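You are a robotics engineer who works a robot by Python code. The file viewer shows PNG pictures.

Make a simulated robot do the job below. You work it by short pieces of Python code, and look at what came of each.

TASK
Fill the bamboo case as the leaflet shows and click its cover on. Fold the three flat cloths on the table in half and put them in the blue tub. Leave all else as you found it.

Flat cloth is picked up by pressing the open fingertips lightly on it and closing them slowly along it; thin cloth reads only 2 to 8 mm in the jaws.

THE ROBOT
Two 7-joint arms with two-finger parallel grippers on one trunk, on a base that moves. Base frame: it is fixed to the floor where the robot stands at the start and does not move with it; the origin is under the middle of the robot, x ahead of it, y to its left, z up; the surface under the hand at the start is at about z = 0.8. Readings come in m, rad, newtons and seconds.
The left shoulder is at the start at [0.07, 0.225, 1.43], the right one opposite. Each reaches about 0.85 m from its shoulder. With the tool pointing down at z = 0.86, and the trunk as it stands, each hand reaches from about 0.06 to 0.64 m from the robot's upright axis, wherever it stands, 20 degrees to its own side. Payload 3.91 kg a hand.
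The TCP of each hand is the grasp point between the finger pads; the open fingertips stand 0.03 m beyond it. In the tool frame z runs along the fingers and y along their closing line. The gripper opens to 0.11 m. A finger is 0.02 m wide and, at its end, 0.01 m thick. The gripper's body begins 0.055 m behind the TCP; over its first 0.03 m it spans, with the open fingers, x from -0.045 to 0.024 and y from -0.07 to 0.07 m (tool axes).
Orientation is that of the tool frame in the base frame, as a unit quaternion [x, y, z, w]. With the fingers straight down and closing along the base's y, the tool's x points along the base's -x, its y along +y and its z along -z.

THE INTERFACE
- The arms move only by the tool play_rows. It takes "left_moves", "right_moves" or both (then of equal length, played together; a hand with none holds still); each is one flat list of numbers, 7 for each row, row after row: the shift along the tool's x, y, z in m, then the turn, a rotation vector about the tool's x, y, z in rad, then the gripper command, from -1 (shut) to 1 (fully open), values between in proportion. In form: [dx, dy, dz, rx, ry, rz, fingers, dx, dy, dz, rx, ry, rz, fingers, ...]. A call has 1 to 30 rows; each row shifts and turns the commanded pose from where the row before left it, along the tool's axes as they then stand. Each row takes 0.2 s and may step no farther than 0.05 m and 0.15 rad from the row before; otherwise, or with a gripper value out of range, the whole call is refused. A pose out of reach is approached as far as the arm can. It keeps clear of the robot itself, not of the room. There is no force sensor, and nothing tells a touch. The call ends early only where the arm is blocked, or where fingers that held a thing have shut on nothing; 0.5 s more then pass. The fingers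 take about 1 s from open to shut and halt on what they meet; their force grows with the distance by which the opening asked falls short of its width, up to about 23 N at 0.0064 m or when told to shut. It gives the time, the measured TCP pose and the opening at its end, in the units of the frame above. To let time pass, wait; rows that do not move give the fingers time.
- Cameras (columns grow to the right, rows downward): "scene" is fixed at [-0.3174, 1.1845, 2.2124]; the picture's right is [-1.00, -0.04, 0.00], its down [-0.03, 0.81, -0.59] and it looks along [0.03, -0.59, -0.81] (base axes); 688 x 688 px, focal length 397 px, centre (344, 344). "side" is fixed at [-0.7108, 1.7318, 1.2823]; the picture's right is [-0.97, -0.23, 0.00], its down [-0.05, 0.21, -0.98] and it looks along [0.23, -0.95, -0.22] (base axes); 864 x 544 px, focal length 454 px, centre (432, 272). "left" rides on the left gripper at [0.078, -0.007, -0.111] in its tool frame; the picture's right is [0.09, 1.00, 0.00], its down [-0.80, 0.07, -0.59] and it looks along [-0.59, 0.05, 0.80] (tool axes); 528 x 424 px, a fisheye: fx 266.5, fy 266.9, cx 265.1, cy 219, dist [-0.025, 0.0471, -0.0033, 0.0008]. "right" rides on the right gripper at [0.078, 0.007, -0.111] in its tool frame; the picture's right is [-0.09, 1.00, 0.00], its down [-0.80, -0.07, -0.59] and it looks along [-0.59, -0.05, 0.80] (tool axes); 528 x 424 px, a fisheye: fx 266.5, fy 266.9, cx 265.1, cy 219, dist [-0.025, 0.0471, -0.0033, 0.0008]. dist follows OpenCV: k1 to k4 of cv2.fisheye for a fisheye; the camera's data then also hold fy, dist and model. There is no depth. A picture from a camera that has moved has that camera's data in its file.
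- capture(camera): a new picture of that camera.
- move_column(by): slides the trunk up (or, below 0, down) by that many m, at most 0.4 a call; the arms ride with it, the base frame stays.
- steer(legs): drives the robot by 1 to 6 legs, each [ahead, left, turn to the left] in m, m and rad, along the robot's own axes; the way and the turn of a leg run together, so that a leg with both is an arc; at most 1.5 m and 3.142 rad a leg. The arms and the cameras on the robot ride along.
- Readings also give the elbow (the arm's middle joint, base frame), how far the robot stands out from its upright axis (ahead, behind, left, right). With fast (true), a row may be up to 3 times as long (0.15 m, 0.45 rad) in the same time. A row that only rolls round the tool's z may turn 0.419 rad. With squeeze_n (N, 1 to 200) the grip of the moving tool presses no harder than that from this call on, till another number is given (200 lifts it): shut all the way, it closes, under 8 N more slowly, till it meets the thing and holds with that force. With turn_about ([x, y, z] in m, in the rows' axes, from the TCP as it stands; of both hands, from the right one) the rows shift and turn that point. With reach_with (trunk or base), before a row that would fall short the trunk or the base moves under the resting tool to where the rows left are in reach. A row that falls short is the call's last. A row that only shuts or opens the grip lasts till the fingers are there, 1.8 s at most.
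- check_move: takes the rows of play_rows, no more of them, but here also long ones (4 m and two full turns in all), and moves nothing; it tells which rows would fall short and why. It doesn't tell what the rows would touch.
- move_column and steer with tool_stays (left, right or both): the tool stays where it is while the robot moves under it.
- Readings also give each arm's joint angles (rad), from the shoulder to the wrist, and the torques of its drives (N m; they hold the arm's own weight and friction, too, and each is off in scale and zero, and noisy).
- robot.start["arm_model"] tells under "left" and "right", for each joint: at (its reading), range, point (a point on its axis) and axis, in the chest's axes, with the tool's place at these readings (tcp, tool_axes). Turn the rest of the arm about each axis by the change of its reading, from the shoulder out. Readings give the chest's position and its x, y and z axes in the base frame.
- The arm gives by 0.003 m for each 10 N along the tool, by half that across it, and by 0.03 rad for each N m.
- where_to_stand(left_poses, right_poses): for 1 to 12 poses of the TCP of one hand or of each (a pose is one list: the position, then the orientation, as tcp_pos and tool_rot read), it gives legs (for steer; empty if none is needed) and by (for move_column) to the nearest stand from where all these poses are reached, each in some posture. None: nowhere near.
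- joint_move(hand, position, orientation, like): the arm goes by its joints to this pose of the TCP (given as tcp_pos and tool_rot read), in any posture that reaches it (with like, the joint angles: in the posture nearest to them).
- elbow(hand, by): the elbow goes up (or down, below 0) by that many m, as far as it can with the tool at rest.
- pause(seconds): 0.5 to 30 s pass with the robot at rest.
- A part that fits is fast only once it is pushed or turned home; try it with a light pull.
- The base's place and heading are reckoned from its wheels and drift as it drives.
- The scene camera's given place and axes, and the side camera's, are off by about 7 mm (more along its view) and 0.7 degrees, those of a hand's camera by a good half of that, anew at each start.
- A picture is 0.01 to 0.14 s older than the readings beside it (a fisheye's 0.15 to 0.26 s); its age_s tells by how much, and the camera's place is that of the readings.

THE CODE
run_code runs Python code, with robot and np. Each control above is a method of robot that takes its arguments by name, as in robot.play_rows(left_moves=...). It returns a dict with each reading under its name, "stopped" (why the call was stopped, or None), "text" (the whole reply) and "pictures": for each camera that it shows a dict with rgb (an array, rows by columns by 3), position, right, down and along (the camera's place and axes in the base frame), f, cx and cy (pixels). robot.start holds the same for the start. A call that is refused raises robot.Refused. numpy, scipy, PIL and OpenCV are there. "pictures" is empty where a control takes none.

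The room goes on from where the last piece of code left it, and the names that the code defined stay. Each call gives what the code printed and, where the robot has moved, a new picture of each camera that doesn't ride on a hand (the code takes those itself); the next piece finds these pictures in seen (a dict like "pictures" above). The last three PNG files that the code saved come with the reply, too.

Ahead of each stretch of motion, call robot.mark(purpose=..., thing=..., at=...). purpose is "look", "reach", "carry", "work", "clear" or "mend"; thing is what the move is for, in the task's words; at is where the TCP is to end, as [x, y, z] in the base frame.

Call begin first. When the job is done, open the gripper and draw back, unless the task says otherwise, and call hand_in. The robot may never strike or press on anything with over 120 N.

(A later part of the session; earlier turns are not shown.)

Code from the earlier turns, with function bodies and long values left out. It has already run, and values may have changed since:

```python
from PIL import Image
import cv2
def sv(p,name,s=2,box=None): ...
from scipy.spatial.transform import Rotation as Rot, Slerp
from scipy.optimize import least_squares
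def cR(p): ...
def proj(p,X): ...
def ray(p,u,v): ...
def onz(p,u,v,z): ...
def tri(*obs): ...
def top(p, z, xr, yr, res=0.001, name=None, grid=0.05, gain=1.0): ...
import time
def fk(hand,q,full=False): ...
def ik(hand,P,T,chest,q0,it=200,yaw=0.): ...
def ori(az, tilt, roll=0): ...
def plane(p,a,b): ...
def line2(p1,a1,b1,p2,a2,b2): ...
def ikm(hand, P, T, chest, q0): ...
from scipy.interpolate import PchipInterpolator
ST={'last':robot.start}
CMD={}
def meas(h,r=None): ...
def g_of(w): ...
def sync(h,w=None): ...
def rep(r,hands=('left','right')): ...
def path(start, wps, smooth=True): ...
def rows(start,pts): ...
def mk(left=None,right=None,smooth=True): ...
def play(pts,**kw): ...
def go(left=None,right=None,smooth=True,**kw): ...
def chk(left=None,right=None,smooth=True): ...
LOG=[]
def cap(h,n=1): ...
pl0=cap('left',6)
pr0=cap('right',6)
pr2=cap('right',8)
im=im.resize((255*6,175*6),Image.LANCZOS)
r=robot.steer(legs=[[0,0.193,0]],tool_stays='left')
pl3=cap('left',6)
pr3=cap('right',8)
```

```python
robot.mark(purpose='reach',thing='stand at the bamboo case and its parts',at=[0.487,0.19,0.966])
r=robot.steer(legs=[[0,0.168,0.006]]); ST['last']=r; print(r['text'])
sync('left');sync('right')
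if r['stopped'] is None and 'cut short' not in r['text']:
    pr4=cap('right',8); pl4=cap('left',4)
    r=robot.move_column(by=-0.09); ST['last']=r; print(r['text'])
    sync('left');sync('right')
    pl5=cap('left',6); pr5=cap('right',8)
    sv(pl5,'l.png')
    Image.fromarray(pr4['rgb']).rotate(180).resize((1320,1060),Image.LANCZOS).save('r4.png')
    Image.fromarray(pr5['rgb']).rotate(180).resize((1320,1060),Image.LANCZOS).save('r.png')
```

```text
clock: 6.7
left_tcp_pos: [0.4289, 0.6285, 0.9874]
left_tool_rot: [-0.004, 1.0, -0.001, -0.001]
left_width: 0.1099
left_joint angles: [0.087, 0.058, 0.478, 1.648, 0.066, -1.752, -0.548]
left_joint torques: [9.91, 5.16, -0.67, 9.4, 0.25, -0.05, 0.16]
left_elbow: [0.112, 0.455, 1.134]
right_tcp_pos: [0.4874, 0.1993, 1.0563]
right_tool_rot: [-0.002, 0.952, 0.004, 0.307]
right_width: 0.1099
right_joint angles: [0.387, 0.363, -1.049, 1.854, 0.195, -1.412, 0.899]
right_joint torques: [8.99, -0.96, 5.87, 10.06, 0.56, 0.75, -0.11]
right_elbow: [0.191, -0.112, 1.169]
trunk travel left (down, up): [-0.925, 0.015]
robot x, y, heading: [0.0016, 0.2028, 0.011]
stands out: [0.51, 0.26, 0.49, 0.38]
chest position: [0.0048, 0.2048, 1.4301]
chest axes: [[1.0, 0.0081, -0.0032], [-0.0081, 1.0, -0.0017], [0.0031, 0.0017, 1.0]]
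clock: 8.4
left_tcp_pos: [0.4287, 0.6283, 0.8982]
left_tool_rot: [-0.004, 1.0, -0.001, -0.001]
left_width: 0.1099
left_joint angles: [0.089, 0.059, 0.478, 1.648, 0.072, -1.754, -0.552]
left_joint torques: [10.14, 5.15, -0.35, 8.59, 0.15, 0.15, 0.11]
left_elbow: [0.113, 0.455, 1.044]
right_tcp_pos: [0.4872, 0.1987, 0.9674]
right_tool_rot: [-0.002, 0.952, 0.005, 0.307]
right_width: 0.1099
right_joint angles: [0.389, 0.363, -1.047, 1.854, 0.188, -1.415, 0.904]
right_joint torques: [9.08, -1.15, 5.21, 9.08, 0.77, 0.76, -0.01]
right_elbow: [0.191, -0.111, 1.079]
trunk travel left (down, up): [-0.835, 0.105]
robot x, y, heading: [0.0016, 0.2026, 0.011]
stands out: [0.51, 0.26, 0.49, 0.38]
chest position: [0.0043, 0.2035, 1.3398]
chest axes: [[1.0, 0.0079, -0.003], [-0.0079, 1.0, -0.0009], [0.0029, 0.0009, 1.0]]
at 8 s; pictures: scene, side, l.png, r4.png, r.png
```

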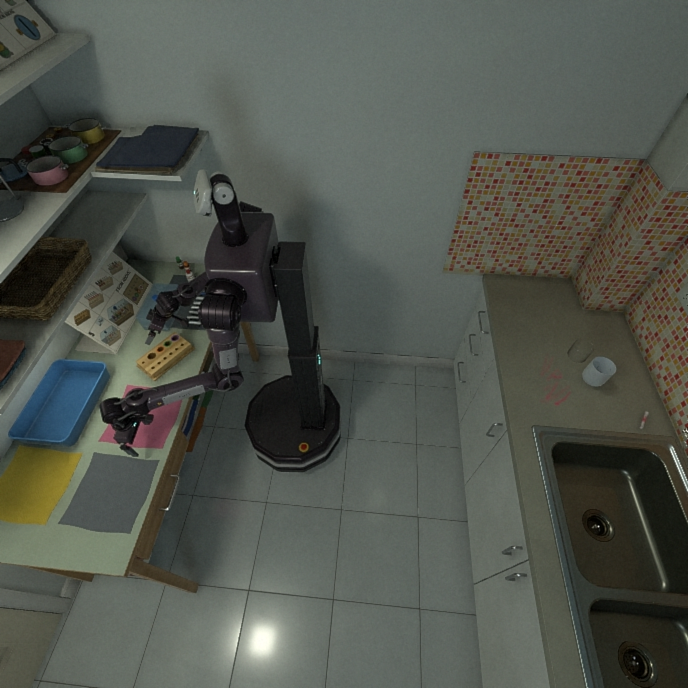

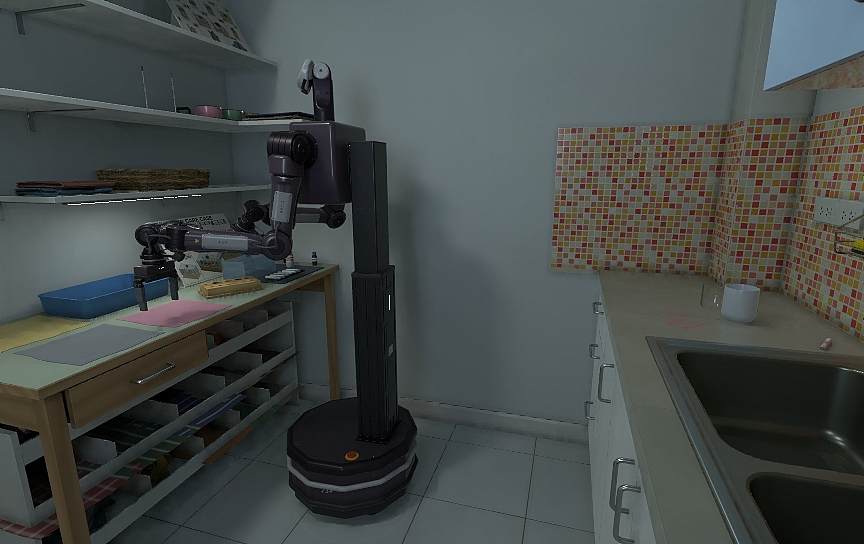

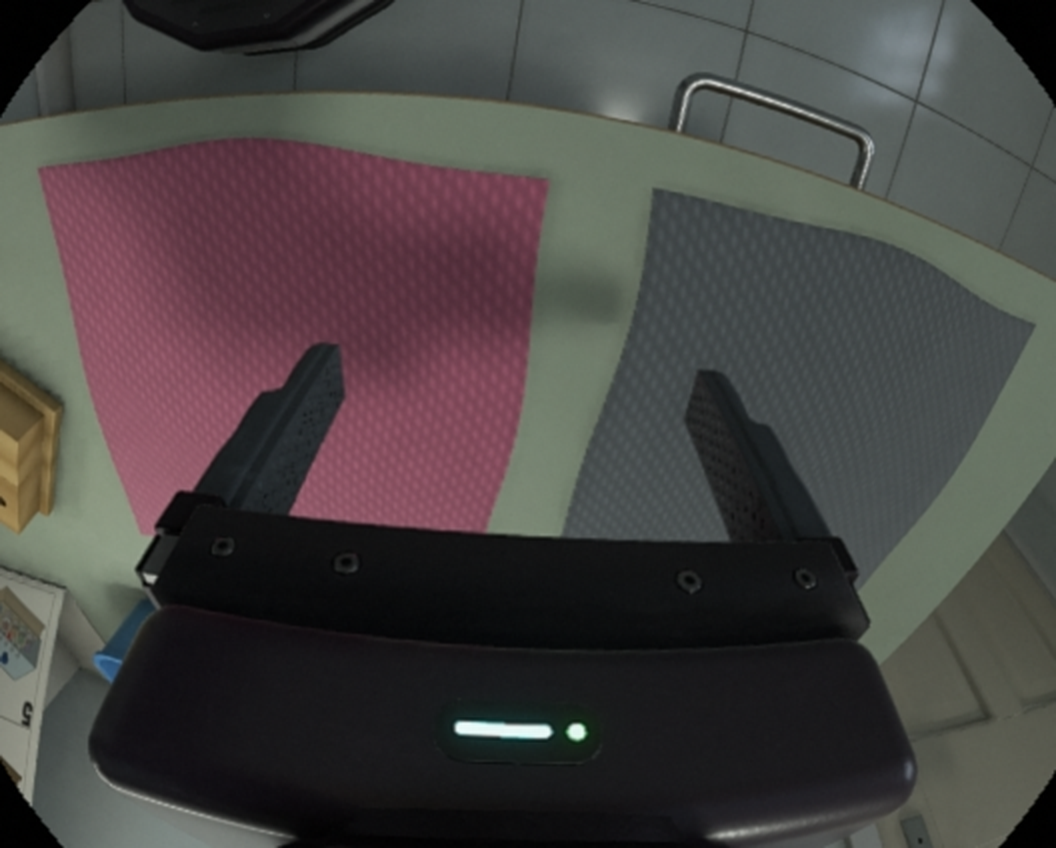

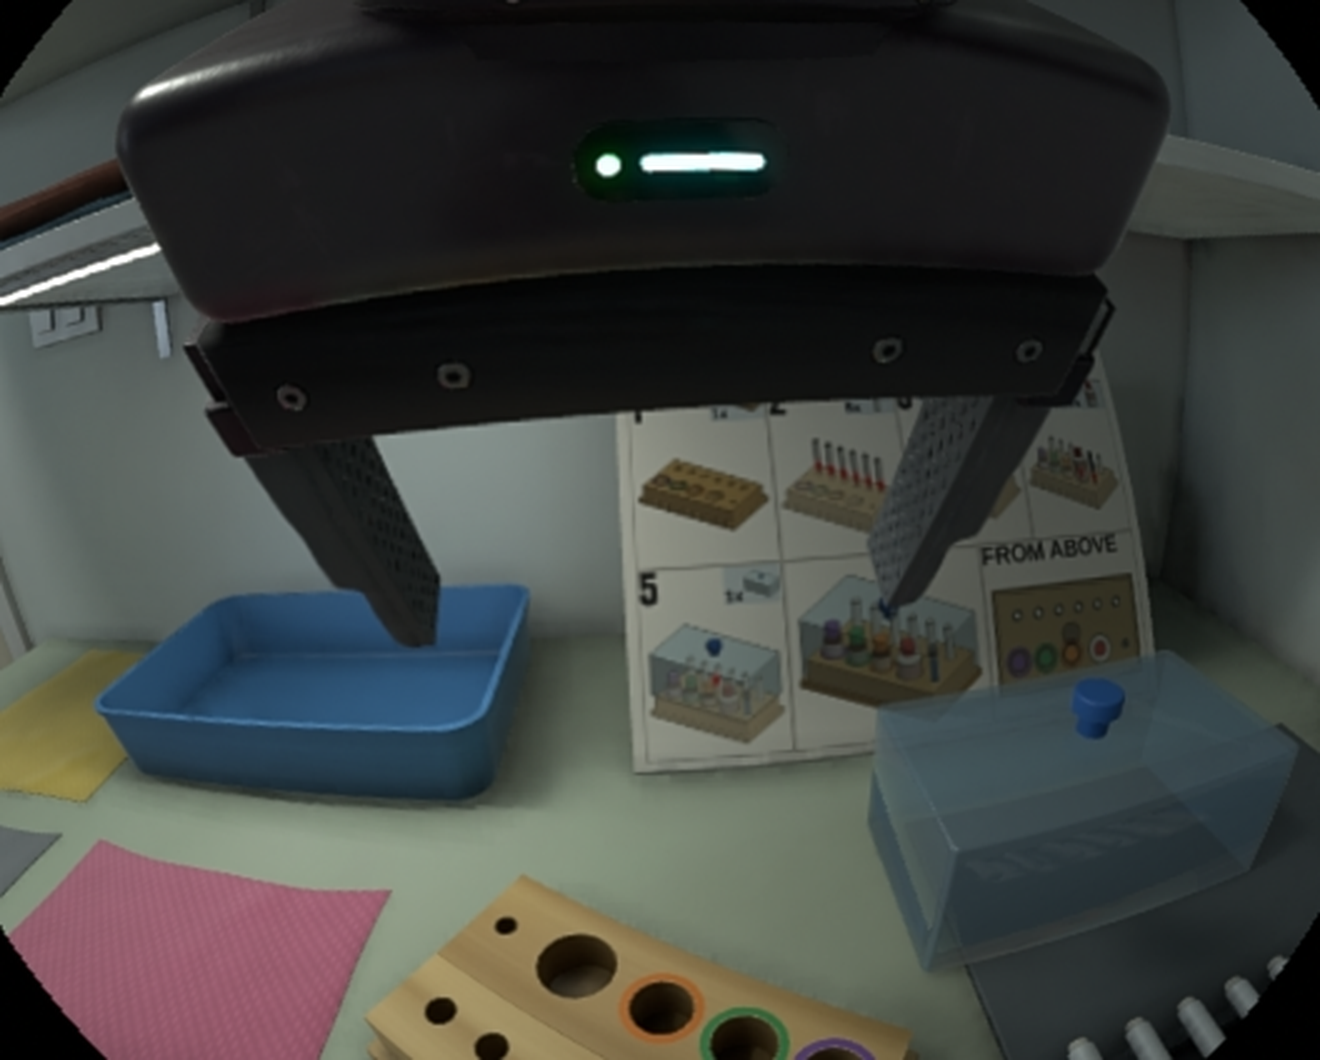

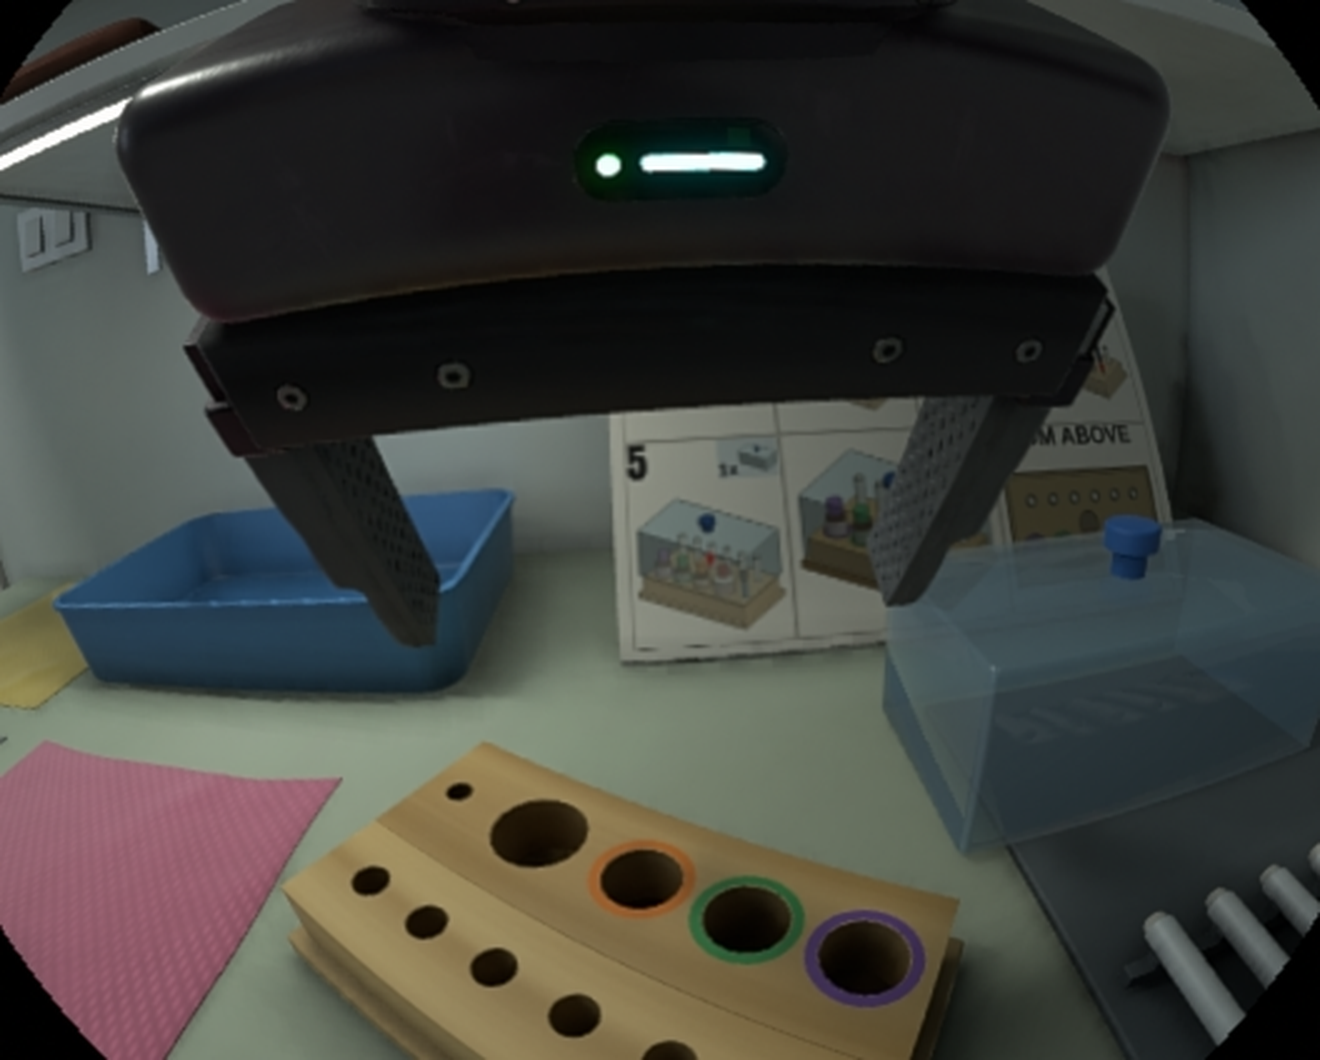

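```python
from scipy.ndimage import map_coordinates, gaussian_filter1d
def samp(p,X,ch=None):
    uv=proj(p,X); im=p['rgb'].astype(float)
    if ch is None: im=im.sum(2)/3
    elif callable(ch): im=ch(im)
    else: im=im[...,ch]
    return map_coordinates(im,[uv[...,1],uv[...,0]],order=3,mode='constant',cval=np.nan,prefilter=True)
def circ(p,c,r,z,span=0.003,sign=1,ch=None,it=3,minc=12):
    c=np.array(c[:2],float); ang=np.linspace(0,2*np.pi,72,endpoint=False); U=np.stack([np.cos(ang),np.sin(ang)],1)
    for k in range(it):
        rr=r+np.linspace(-span,span,61)
        X=np.concatenate([c+U[:,None,:]*rr[None,:,None],np.full((72,61,1),z)],2)
        I=samp(p,X,ch); G=sign*gaussian_filter1d(I,2.5,axis=1,order=1)
        G=np.nan_to_num(G,nan=-1e3); j=G.argmax(1); ok=(j>1)&(j<59)&(sign*(I[np.arange(72),np.minimum(j+12,60)]-I[np.arange(72),np.maximum(j-12,0)])>minc)
        if ok.sum()<25: return None
        E=c+U[ok]*rr[j[ok]][:,None]
        s=least_squares(lambda x:(np.linalg.norm(E-x[:2],axis=1)-x[2])*1e3,np.r_[c,r],loss='cauchy',f_scale=0.3)
        c=s.x[:2]; r=s.x[2]
    res=np.abs(s.fun)
    return c,r,int((res<0.5).sum()),float(np.median(res))
def blobs(p,z=0.84,xr=(0.38,0.62),yr=(0.09,0.35),thr=0.5):
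    res=0.0005; im=top(p,z,xr,yr,res,None,0).astype(float).sum(2)/3
    bg=cv2.medianBlur(im.astype(np.uint8),151).astype(float)
    return im
H0={'h%d'%(i+1):np.array([0.4229,0.1774])+(np.array([0.509,0.300])-[0.4229,0.1774])*i/5 for i in range(6)}
H0.update(purple=np.array([0.4648,0.1443]),green=np.array([0.4872,0.1755]),orange=np.array([0.5085,0.2065]),big=np.array([0.5333,0.2426]),brush=np.array([0.5565,0.276]))
HR={k:0.007 for k in H0}; HR.update(purple=0.013,green=0.013,orange=0.013,big=0.0175,brush=0.0055)
ims=[top(p,0.84,(0.38,0.62),(0.09,0.35),0.0006,None,0.05,1.3) for p in (pr0,pr3,pr4,pr5,pl0,pl3)]
Image.fromarray(np.vstack([np.hstack(ims[:3]),np.hstack(ims[3:])])).save('r.png')
```

```text
at 8 s; pictures: r.png
```

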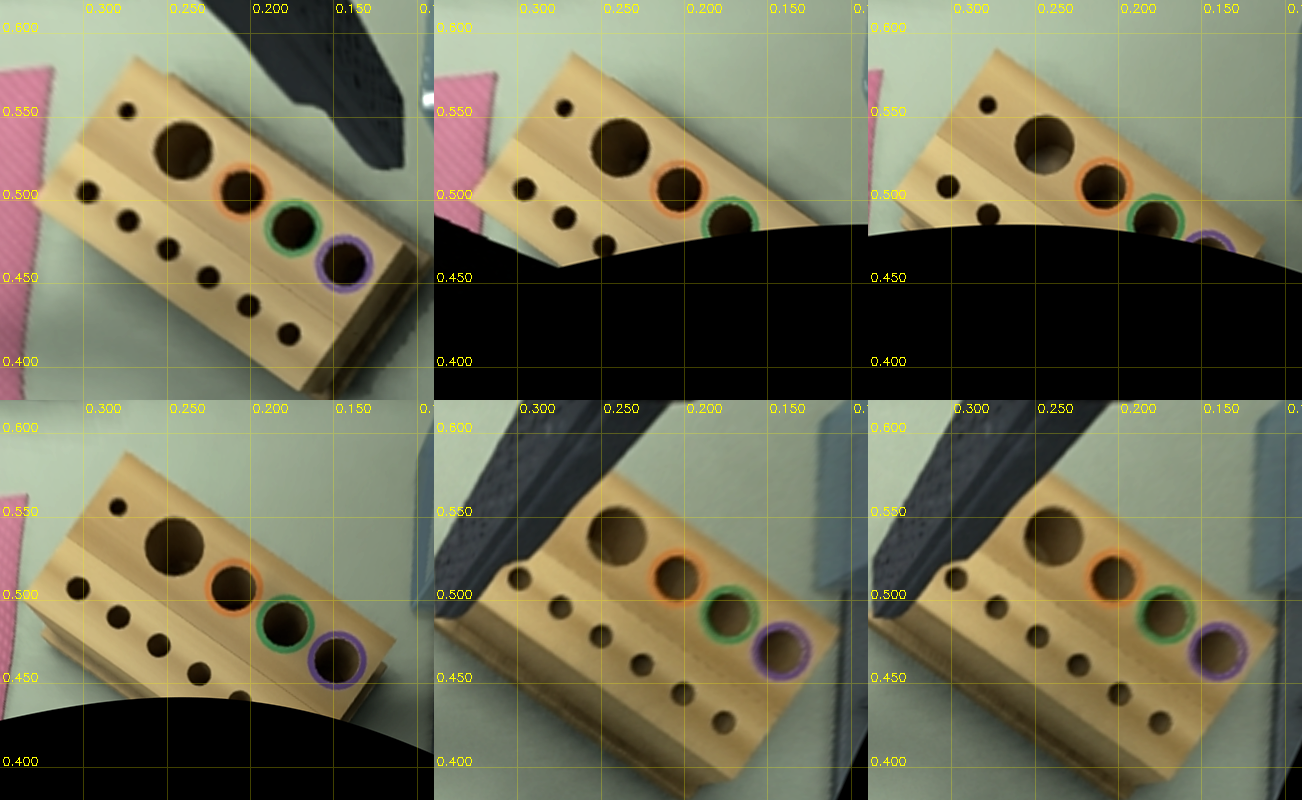

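```python
def holes(p,H,z=0.84,keys=None,search=0.008,verbose=True):
    keys=keys or list(H)
    ang=np.linspace(0,2*np.pi,16,endpoint=False); U=np.stack([np.cos(ang),np.sin(ang)],1)
    off=np.stack(np.meshgrid(np.arange(-search,search+1e-6,0.001),np.arange(-search,search+1e-6,0.001)),-1).reshape(-1,2)
    sc_=np.zeros(len(off))
    for k in keys:
        for s,rr in ((1,HR[k]+0.002),(-1,HR[k]-0.002)):
            X=np.concatenate([H[k][:2]+off[:,None,:]+U[None]*rr,np.full((len(off),16,1),z)],2)
            I=samp(p,X)
            if s==1: A=I
            else: sc_+=np.nan_to_num(A-I).mean(1)
    o=off[sc_.argmax()]; out={}
    for k in keys:
        f=circ(p,H[k][:2]+o,HR[k],z,span=0.0022,minc=8)
        if f and f[2]>=45:
            out[k]=proj(p,np.r_[f[0],z])
            if verbose: print('  ',k,np.round(f[0],4),'d %.2f'%(f[1]*2e3),f[2],'%.2f'%f[3])
    return out
for n,p in (('pr0',pr0),('pr2',pr2),('pr3',pr3),('pr4',pr4),('pr5',pr5),('pl0',pl0),('pl3',pl3)):
    print(n); p['obs']=holes(p,H0)
sv(np.clip(pr5['rgb']*1.5,0,255).astype(np.uint8),'r.png',10,(0,0,110,100))
sv(np.clip(pr4['rgb']*2.2,0,255).astype(np.uint8),'r4.png',5,(100,150,430,300))
sv(np.clip(pl5['rgb']*2.2,0,255).astype(np.uint8),'l.png',5,(100,150,430,300))
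```

```text
pr0
   h1 [0.4197 0.1768] d 13.85 72 0.07
   h2 [0.4367 0.201 ] d 13.74 72 0.07
   h3 [0.4537 0.2251] d 13.60 72 0.07
   h4 [0.4707 0.2492] d 13.64 72 0.08
   h5 [0.4877 0.2733] d 13.47 72 0.08
   h6 [0.5047 0.2975] d 13.46 68 0.08
   purple [0.4616 0.1435] d 25.82 69 0.15
   green [0.4833 0.1741] d 25.82 65 0.14
   orange [0.5048 0.2048] d 25.99 68 0.14
   big [0.5297 0.2402] d 34.91 70 0.08
   brush [0.5535 0.2739] d 10.16 72 0.14
pr2
   h4 [0.4715 0.2496] d 13.98 72 0.08
   h5 [0.4884 0.2735] d 13.76 72 0.08
   h6 [0.5056 0.2973] d 13.76 71 0.08
   green [0.4838 0.1745] d 26.08 48 0.11
   orange [0.5054 0.205 ] d 26.31 72 0.07
   big [0.5304 0.2402] d 34.98 71 0.15
   brush [0.5541 0.2737] d 10.35 69 0.18
pr3
   h4 [0.4724 0.2478] d 13.97 55 0.08
   h5 [0.4895 0.2719] d 14.02 71 0.07
   h6 [0.5066 0.296 ] d 13.96 72 0.13
   orange [0.5063 0.2031] d 26.44 72 0.11
   big [0.5315 0.2385] d 35.20 68 0.14
   brush [0.5552 0.2721] d 10.41 72 0.14
pr4
   h5 [0.4912 0.278 ] d 14.05 54 0.07
   h6 [0.5083 0.3023] d 13.99 72 0.08
   green [0.4863 0.1778] d 26.44 48 0.07
   orange [0.508  0.2087] d 26.53 72 0.07
   big [0.5332 0.2443] d 35.60 72 0.08
   brush [0.5571 0.2783] d 10.60 72 0.08
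pr5
   h3 [0.4559 0.2307] d 14.27 72 0.07
   h4 [0.473  0.2549] d 14.25 72 0.08
   h5 [0.49   0.2791] d 14.11 72 0.07
   h6 [0.5071 0.3033] d 13.98 72 0.07
   purple [0.4638 0.1482] d 26.66 72 0.08
   green [0.4855 0.1791] d 26.54 72 0.08
   orange [0.5071 0.21  ] d 26.65 72 0.08
   big [0.5322 0.2456] d 35.41 72 0.08
   brush [0.5559 0.2794] d 10.51 72 0.07
pl0
   h1 [0.4266 0.1764] d 14.16 72 0.14
   h2 [0.4439 0.2009] d 14.12 72 0.08
   h3 [0.4612 0.2254] d 13.87 72 0.08
   h4 [0.4784 0.25  ] d 13.81 72 0.07
   h5 [0.4957 0.2743] d 14.04 69 0.07
   h6 [0.5128 0.2989] d 14.01 72 0.08
   purple [0.4692 0.1425] d 26.07 65 0.16
   green [0.4912 0.1736] d 26.17 71 0.11
   orange [0.513  0.2044] d 26.60 64 0.15
   big [0.5383 0.2403] d 35.52 72 0.08
pl3
   h1 [0.4265 0.1749] d 13.92 72 0.07
   h2 [0.4438 0.1993] d 14.04 71 0.14
   h3 [0.4611 0.2238] d 14.00 72 0.07
   h4 [0.4783 0.2483] d 13.94 72 0.07
   h5 [0.4957 0.2728] d 13.95 68 0.15
   h6 [0.5128 0.2974] d 13.86 72 0.07
   purple [0.4689 0.141 ] d 26.01 62 0.15
   green [0.4909 0.1721] d 26.13 68 0.15
   orange [0.5129 0.203 ] d 26.57 67 0.15
   big [0.5382 0.2388] d 35.54 71 0.11
at 8 s; pictures: r.png, r4.png, l.png
```

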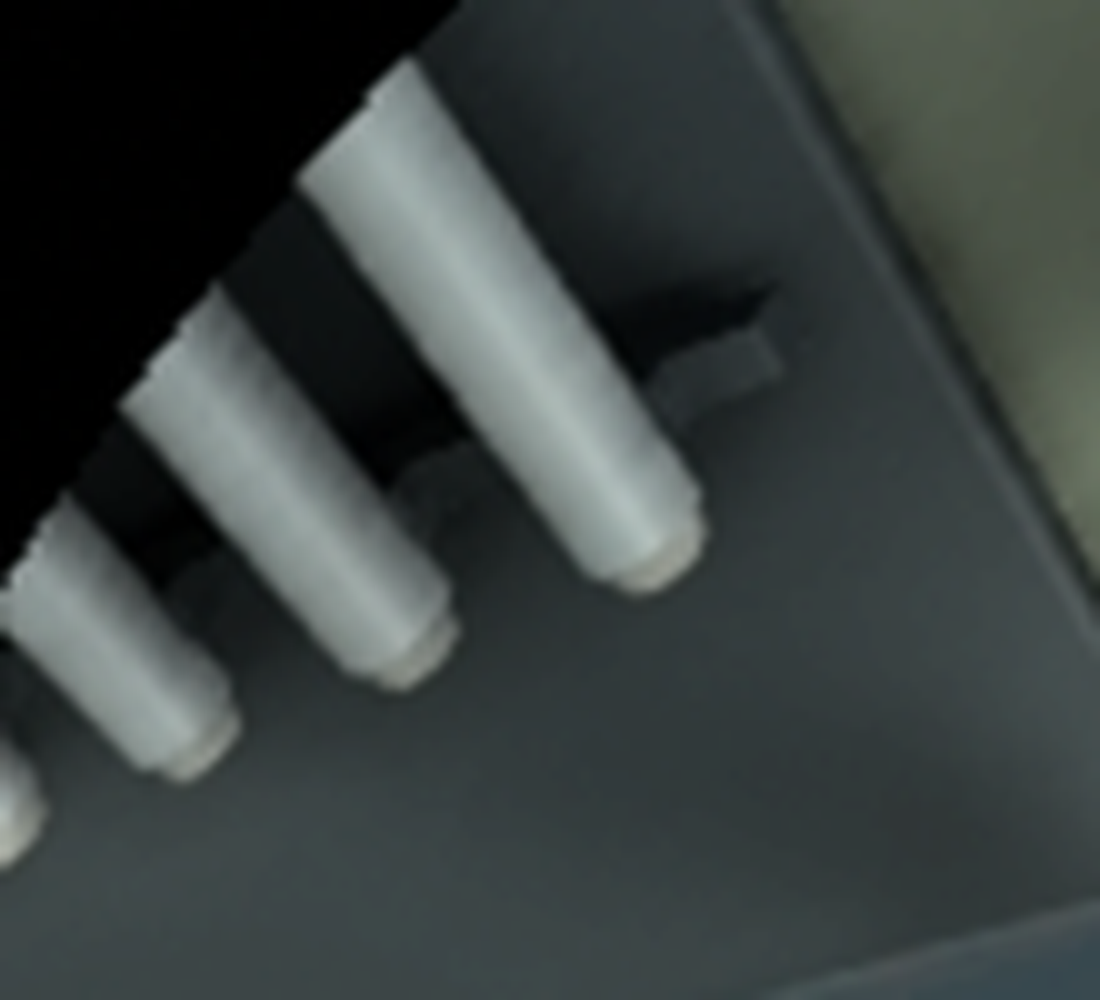

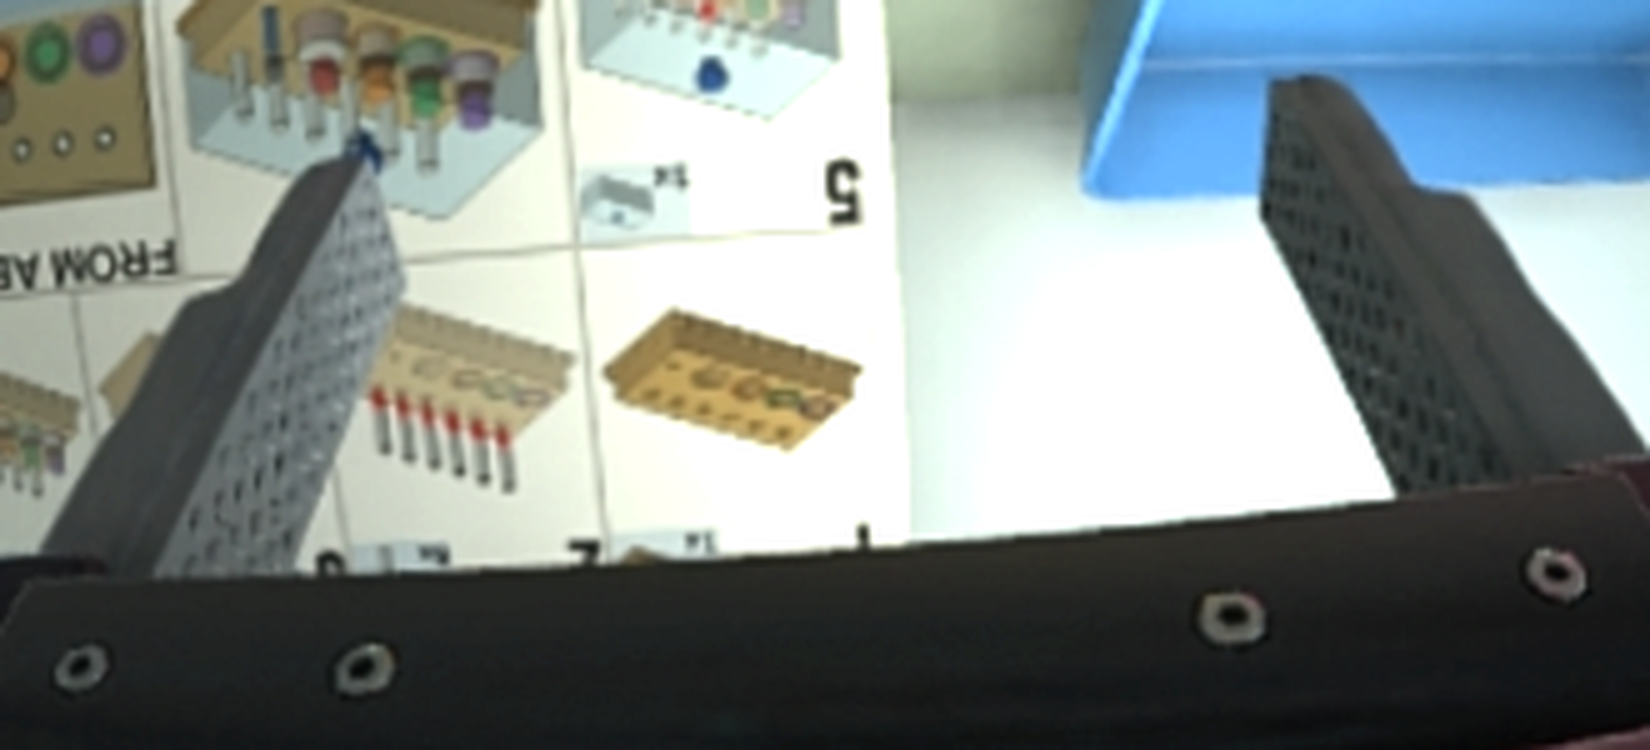

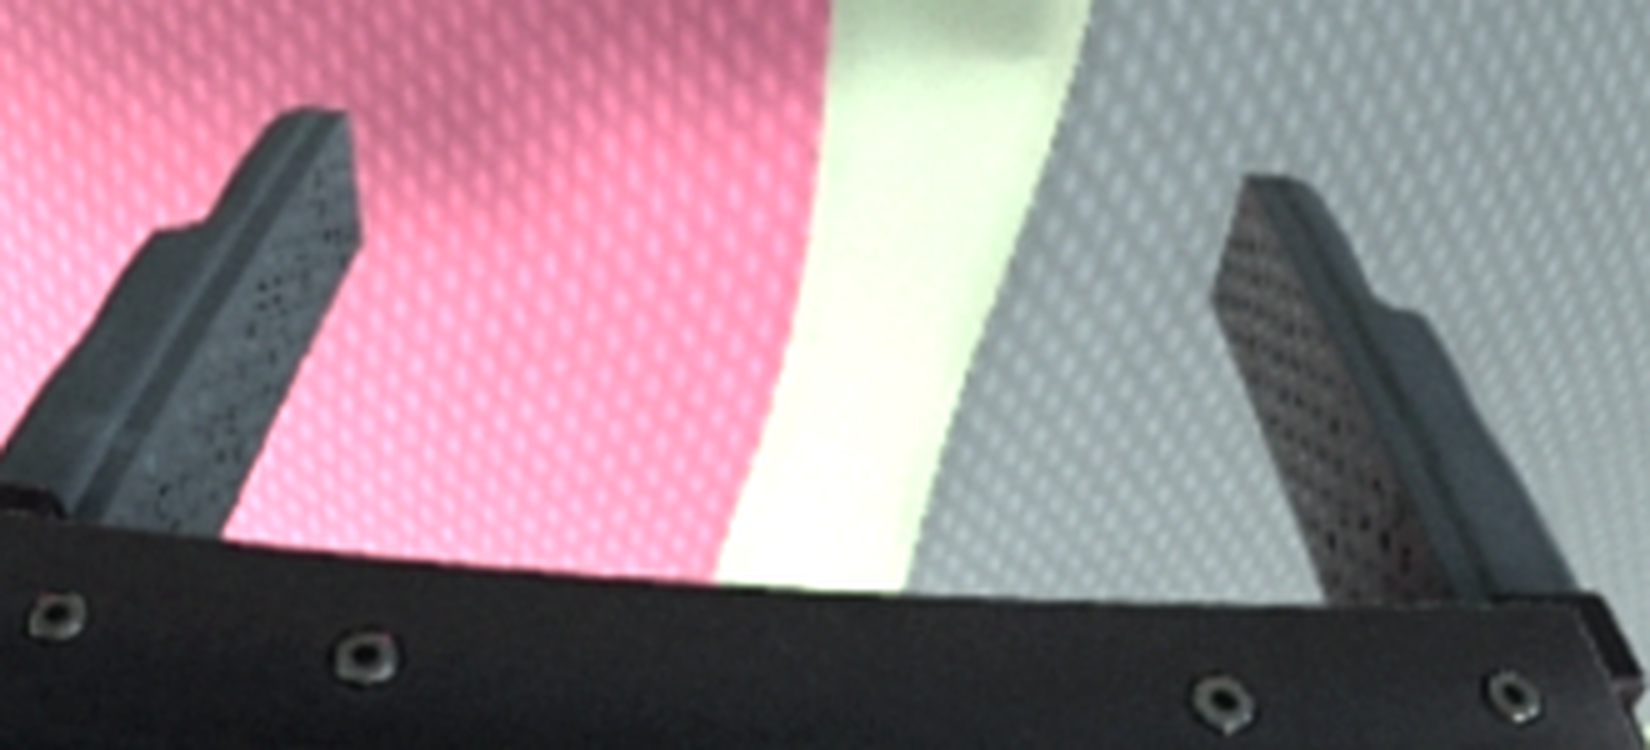

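```python
def nominal(h):
    ps=[p for p in LOG if p.get('hand')==h]
    Rs=Rot.from_matrix([p['tcp'][1].T@cR(p).T for p in ps]).mean().as_matrix()  # camera axes as columns in tool frame
    ts=np.mean([Rs@(cR(p)@(np.asarray(p['position'])-p['tcp'][0])) for p in ps],0)
    return Rs,ts
NOM={h:nominal(h) for h in('left','right')}
for h in NOM: print(h,NOM[h],np.degrees(np.arccos(NOM[h][0][2,2])))
z5=lambda x,y:(100+(x+.5)/5-.5,150+(y+.5)/5-.5)
TOOLOBS={'right':dict(f=[z5(372,163),z5(408,285),z5(1270,82),z5(1260,213)],s=[z5(80,667),z5(364,669),z5(1232,615),z5(1556,572)]),
 'left':dict(f=[z5(347,112),z5(362,243),z5(1246,175),z5(1211,298)],s=[z5(57,614),z5(366,657),z5(1223,701),z5(1514,696)])}
def shift(p,m,d=None,g=None):
    # corrected camera: m mount (camera frame rotvec, transl), d picture noise, g base offset
    Rc=cR(p).T; o=np.asarray(p['position'],float)
    o=o+Rc@m[3:]; Rc=Rc@Rot.from_rotvec(m[:3]).as_matrix()
    if d is not None: o=o+d[3:]; Rc=Rot.from_rotvec(d[:3]).as_matrix()@Rc
    if g is not None:
        Z=Rot.from_euler('z',g[2]).as_matrix(); o=Z@o+[g[0],g[1],0]; Rc=Z@Rc
    q=dict(p); q.update(position=o,right=Rc[:,0],down=Rc[:,1],along=Rc[:,2]); return q
def toolcam(h,m):
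    Rs,ts=NOM[h]; p=dict(pl0); p.update(position=ts,right=Rs[:,0],down=Rs[:,1],along=Rs[:,2]); return shift(p,m)
MOUNT={'left':np.zeros(6),'right':np.zeros(6)}; PTS={}
def BA(pics,groups,verbose=True):
    # pics: list of pictures with obs; p['grp'] stand id (0 = present)
    from collections import Counter
    cnt=Counter(k for p in pics for k in p['obs']); keys=[k for k in cnt if cnt[k]>=2]
    X0=[]
    for k in keys:
        if k in PTS: X0.append(PTS[k])
        else: X0.append(tri(*[(p,*p['obs'][k]) for p in pics if k in p['obs']])[0])
    n=len(pics); ng=len(groups)
    x0=np.r_[MOUNT['left'],MOUNT['right'],0.01,0.055,0.03,0.022,-0.06,0.05,0.028,0.84,np.zeros(3*ng),np.zeros(6*n),np.ravel(X0)]
    def un(x): return {'left':x[:6],'right':x[6:12]},x[12:20],x[20:20+3*ng].reshape(-1,3),x[20+3*ng:20+3*ng+6*n].reshape(-1,6),x[20+3*ng+6*n:].reshape(-1,3)
    idx=[[keys.index(k) for k in p['obs'] if k in keys] for p in pics]; uv=[np.array([p['obs'][k] for k in p['obs'] if k in keys]) for p in pics]
    sg=[np.array([0.15 if k.rstrip('_') in HR else 0.7 for k in p['obs'] if k in keys])[:,None] for p in pics]
    hk=[i for i,k in enumerate(keys) if k.rstrip('_') in HR]
    def f(x,show=False):
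        M,t,G,D,X=un(x); out=[]
        for h in M:
            out+=[M[h][:3]/np.radians(0.4),M[h][3:]/0.003]
            c=toolcam(h,M[h])
            F=[[t[0],-t[1],t[2]],[-t[0],-t[1],t[2]],[t[0],t[1],t[2]],[-t[0],t[1],t[2]]]; S=[[t[3],-t[5],t[4]],[t[3],-t[6],t[4]],[t[3],t[6],t[4]],[t[3],t[5],t[4]]]
            e1=proj(c,F)-TOOLOBS[h]['f']; e2=proj(c,S)-TOOLOBS[h]['s']
            out+=[e1.ravel()/0.6,e2.ravel()/0.3]
            if show: print(h,np.round(e1.ravel(),1),np.round(e2.ravel(),1))
        out+=[(t[:3]-[0.01,0.055,0.03])/[0.0007,0.0003,0.0007],(G/[0.006,0.006,0.012]).ravel(),(D/np.r_[[0.0012]*3,[0.0005]*3]).ravel(),(X[hk,2]-t[7])/0.0001]
        for i,p in enumerate(pics):
            g=G[groups.index(p['grp'])] if p['grp'] in groups else None
            e=proj(shift(p,M[p['hand']],D[i],g),X[idx[i]])-uv[i]; out.append((e/sg[i]).ravel())
            if show: print(i,p['hand'],p['grp'],'rms %.2f'%np.sqrt((e**2).mean()),np.round(np.degrees(D[i,:3]),2),np.round(D[i,3:]*1e3,2))
        return np.concatenate(out)
    s=least_squares(f,x0,loss='soft_l1',f_scale=2.0,x_scale='jac',max_nfev=25)
    M,t,G,D,X=un(s.x); sd_=np.sqrt(np.diag(np.linalg.pinv(s.jac.T@s.jac))); Ms,ts,Gs,Ds,Xs=un(sd_)
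    if verbose:
        f(s.x,True)
        for h in M: print(h,np.round(np.degrees(M[h][:3]),2),np.round(M[h][3:]*1e3,2),'+-',np.round(np.degrees(Ms[h][:3]),2),np.round(Ms[h][3:]*1e3,2))
        print('tool',t,'+-',ts[7]); print('G',G)
        for k,x,e in zip(keys,X,Xs): print(k,x,np.round(e*1e3,1))
    MOUNT.update(M); PTS.update(dict(zip(keys,X)))
    for i,p in enumerate(pics): p['d']=D[i]; p['g']=G[groups.index(p['grp'])] if p['grp'] in groups else None
def C(p,own=True): return shift(p,MOUNT[p['hand']],p.get('d') if own else None,p.get('g'))
for p,g in((pr0,1),(pl0,1),(pr2,2),(pr3,3),(pl3,3),(pr4,0),(pr5,0)): p['grp']=g
r25=lambda x,y:(527-((x+.5)/2.5-.5),423-((y+.5)/2.5-.5))
r2=lambda x,y:((x+.5)/2-.5,(y+.5)/2-.5)
pr0['obs'].update(pinkNR=r2(1008,129),pinkFR=r2(928,393))
pl0['obs'].update(pinkNR=r2(404,115),pinkFR=r2(387,473),pinkFL=r2(699,508))
pl3['obs'].update(pinkNR=r2(407,115),pinkFR=r2(389,473),pinkFL=r2(700,508))
pr2['obs'].update(pinkFR=r25(137,869)); pr3['obs'].update(pinkFR=r25(160,872))
pr4['obs'].update(pinkFR=r25(391,891),pinkFL=r25(101,840)); pr5['obs'].update(pinkFR=r25(343,778),pinkFL=r25(44,741))
t0=time.time(); BA([pr0,pl0,pr2,pr3,pl3,pr4,pr5],[1,2,3]); print(time.time()-t0)
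top(C(pr0),0.813,(0.35,0.48),(-0.18,0.08),0.0002,'r.png',0.01,1.2)
top(C(pr5),0.813,(0.35,0.48),(-0.18,0.08),0.0002,'r4.png',0.01,1.4);
```

```text
left (array([[ 0.0872, -0.8002, -0.5934],
       [ 0.9962,  0.0696,  0.0525],
       [-0.0007, -0.5957,  0.8032]]), array([ 0.0773, -0.0066, -0.1116])) 36.56428760784274
right (array([[-0.0889, -0.8   , -0.5934],
       [ 0.996 , -0.0719, -0.0522],
       [-0.001 , -0.5956,  0.8032]]), array([ 0.0779,  0.0071, -0.1111])) 36.558913376996294
left [ 0.5  0.1  0.4 -0.2  0.1  0.1  0.2  0.2] [-0.1  0.1  0.  -0.3 -0.1  0.2 -0.  -0.1]
right [-0.1 -0.5  0.2 -0.1  0.3  0.1  0.   0.2] [ 0.1  0.1 -0.1  0.  -0.  -0.   0.  -0.1]
0 right 1 rms 0.24 [-0.01 -0.01 -0.01] [ 0.16 -0.01  0.07]
1 left 1 rms 0.06 [-0.01  0.02 -0.02] [-0.15  0.02  0.11]
2 right 2 rms 0.03 [ 0.02 -0.01 -0.  ] [0.01 0.02 0.09]
3 right 3 rms 0.07 [-0.01  0.01  0.  ] [-0.11  0.06 -0.16]
4 left 3 rms 0.08 [-0.03 -0.01  0.01] [ 0.12 -0.04  0.03]
5 right 0 rms 0.11 [0.03 0.02 0.03] [-0.24  0.36 -0.05]
6 right 0 rms 0.23 [-0.01 -0.01 -0.03] [ 0.2   0.13 -0.08]
left [ 0.28 -0.05  0.26] [ 3.69 -3.78 -1.13] +- [0.14 0.09 0.06] [0.2  0.54 0.84]
right [0.08 0.25 0.4 ] [-0.45 -0.9  -0.06] +- [0.13 0.1  0.05] [0.35 0.5  0.83]
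tool [ 0.0093  0.0552  0.0298  0.0256 -0.0652  0.0433  0.0237  0.8383] +- 0.0008038939373636067
G [[0.0018 0.0029 0.0006]
 [0.0017 0.0021 0.0003]
 [0.0015 0.0042 0.0012]]
h1 [0.4215 0.1832 0.8383] [0.9 0.6 0.8]
h2 [0.4388 0.2077 0.8383] [0.9 0.5 0.8]
h3 [0.4561 0.2321 0.8383] [0.9 0.5 0.8]
h4 [0.4734 0.2566 0.8383] [0.9 0.5 0.8]
h5 [0.4907 0.281  0.8383] [0.9 0.5 0.8]
h6 [0.508  0.3055 0.8383] [0.9 0.5 0.8]
purple [0.4637 0.1494 0.8383] [0.9 0.5 0.8]
green [0.4857 0.1804 0.8383] [0.9 0.5 0.8]
orange [0.5076 0.2114 0.8383] [0.9 0.5 0.8]
big [0.5329 0.2472 0.8383] [0.9 0.5 0.8]
brush [0.557  0.2814 0.8383] [1.  0.5 0.8]
pinkNR [0.3616 0.3872 0.7999] [1.1 0.8 1.6]
pinkFR [0.612  0.3671 0.7978] [1.3 0.8 1.3]
pinkFL [0.6267 0.6128 0.7999] [2.3 2.  2.1]
1.7203750610351562
at 8 s; pictures: r.png, r4.png
```

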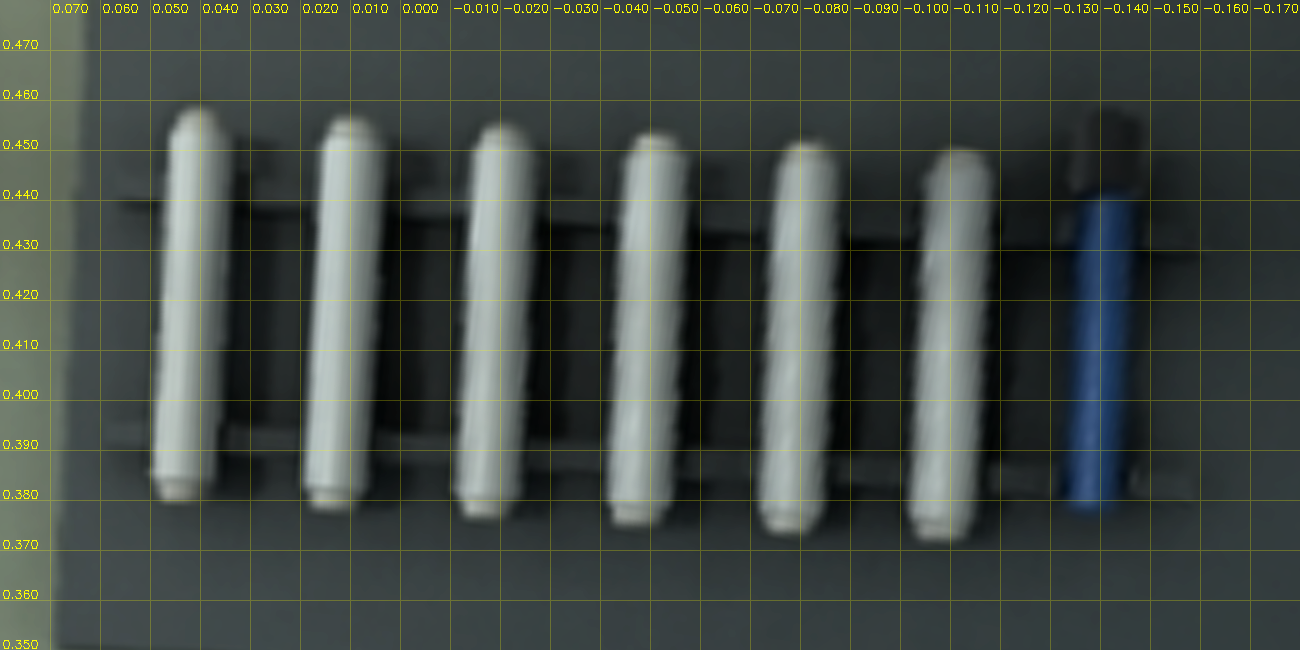

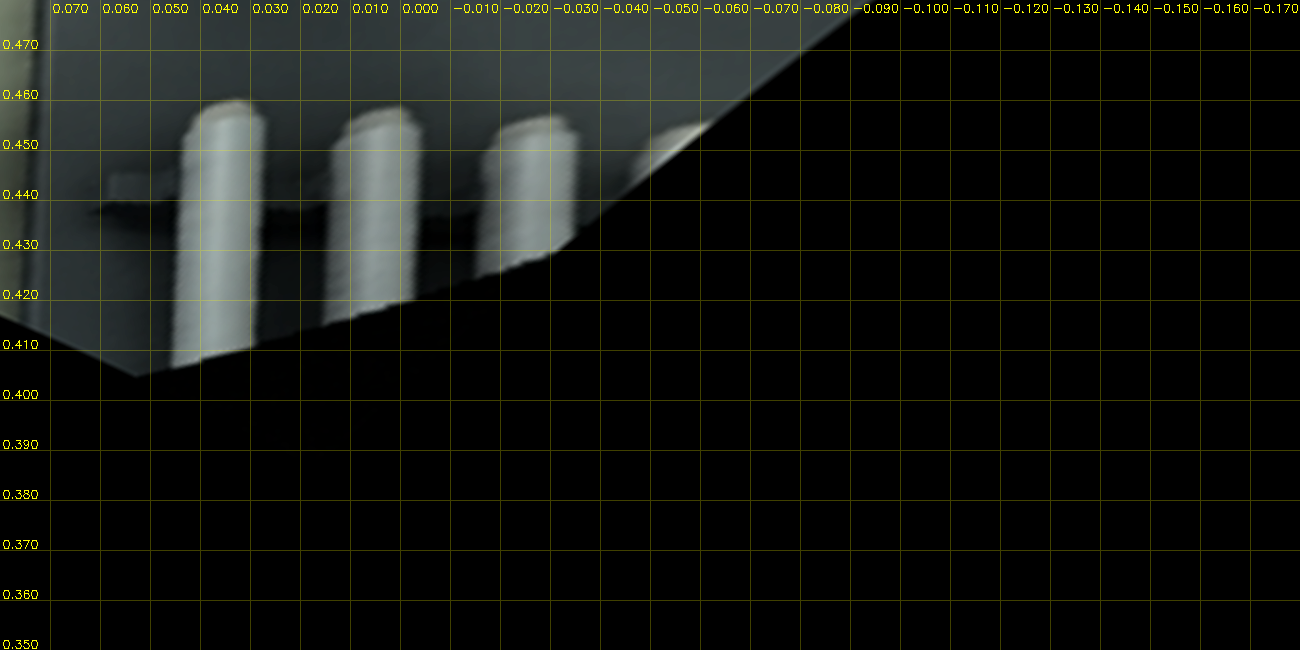

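```python
def cyl_edges(p,A,u,r,ss,span=0.003,ch=None,sign=-1,minc=10,sides=(-1,1)):
    o=np.asarray(p['position']); out=[]; Xs=[];meta=[]
    rr=np.linspace(-span,span,61)
    for s in ss:
        c=A+u*s; n=np.cross(u,c-o); n/=np.linalg.norm(n)
        for sd_ in sides:
            Xs.append(c+sd_*n*(r+rr)[:,None]); meta.append(sd_)
    Xs=np.array(Xs); I=samp(p,Xs,ch); G=gaussian_filter1d(I,3,axis=1,order=1); G=np.abs(G) if sign==0 else sign*G
    for i in range(len(Xs)):
        if np.isnan(I[i]).any(): continue
        j=G[i].argmax()
        if 2<j<58 and abs(I[i,min(j+12,60)]-I[i,max(j-12,0)])>minc:
            d=Xs[i,j]-o; out.append((o,d/np.linalg.norm(d),meta[i]))
    return out
def cyl_res(E,A,u,r):
    o=np.array([e[0] for e in E]); d=np.array([e[1] for e in E]); s=np.array([e[2] for e in E])
    n=np.cross(u,d); n/=np.linalg.norm(n,axis=1)[:,None]
    return (np.einsum('ij,ij->i',o-A,n)-s*r)*1e3
def fitw(pics,i,z=None,r=0.0062):
    A=np.array([0.419-0.00166*i,0.0418-0.0301*i,0.818]); yaw=np.radians(-3.2)
    for it in range(2):
        u=np.array([np.cos(yaw),np.sin(yaw),0]); E=[]
        for p in pics: E+=cyl_edges(p,A,u,r,np.linspace(-0.03,0.03,25))
        f=lambda x:np.r_[cyl_res(E,np.array([A[0],x[0],x[1]]),np.array([np.cos(x[2]),np.sin(x[2]),0]),x[3]),(x[1]-(z or 0.818))*(1e5 if z else 10)]
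        s=least_squares(f,[A[1],A[2],yaw,r],loss='cauchy',f_scale=0.3,x_scale=0.001); A[1],A[2],yaw,r=s.x
    print(i,A,'yaw %.2f d %.2f'%(np.degrees(yaw),2e3*r),len(E),'res %.2f'%np.median(np.abs(s.fun))); return A,yaw
for i in range(3): fitw([C(pr0),C(pr5),C(pr4)],i)
for i in range(6): fitw([C(pr0)],i,0.818)
Tg=ori(-3.2,45); Ti=ori(65,45,180)
print(np.degrees(Rot.from_matrix(Tg.T@Ti).magnitude()))
chk(right=[([0.37,0.045,0.88],Tg,0.024,7),([0.374,0.045,0.836],Tg,0.024,2),([0.374,0.045,0.92],Tg,0.0,2),([0.50,0.285,0.93],Ti,0.0,17),([0.50,0.285,0.89],Ti,0.0,2)])
sv(np.clip(pr4['rgb']*2.0,0,255).astype(np.uint8),'r.png',8,(210,0,380,80))
sv(np.clip(pl0['rgb']*2.0,0,255).astype(np.uint8),'l.png',8,(10,100,160,230))
```

```text
0 [0.419  0.0409 0.8175] yaw -3.05 d 12.29 87 res 0.10
1 [0.4173 0.011  0.8174] yaw -3.17 d 12.23 85 res 0.10
2 [ 0.4157 -0.019   0.8174] yaw -2.87 d 12.08 80 res 0.11
0 [0.419  0.0408 0.818 ] yaw -3.03 d 12.45 50 res 0.10
1 [0.4173 0.011  0.818 ] yaw -3.17 d 12.33 50 res 0.09
2 [ 0.4157 -0.0189  0.818 ] yaw -2.79 d 12.08 50 res 0.10
3 [ 0.414  -0.0487  0.818 ] yaw -2.99 d 12.33 50 res 0.20
4 [ 0.4124 -0.0786  0.818 ] yaw -3.08 d 12.15 50 res 0.20
5 [ 0.4107 -0.1083  0.818 ] yaw -2.86 d 12.02 50 res 0.13
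133.28941716831355
right hand would fall short: row 28 (row 28: the arm would meet the robot's body; short by 0.003 m and 0.14 rad; another posture of the arm reaches the last pose; with reach_with the robot looks for a place from which the rows are in reach)
at 8 s; pictures: scene, side, r.png, l.png
```

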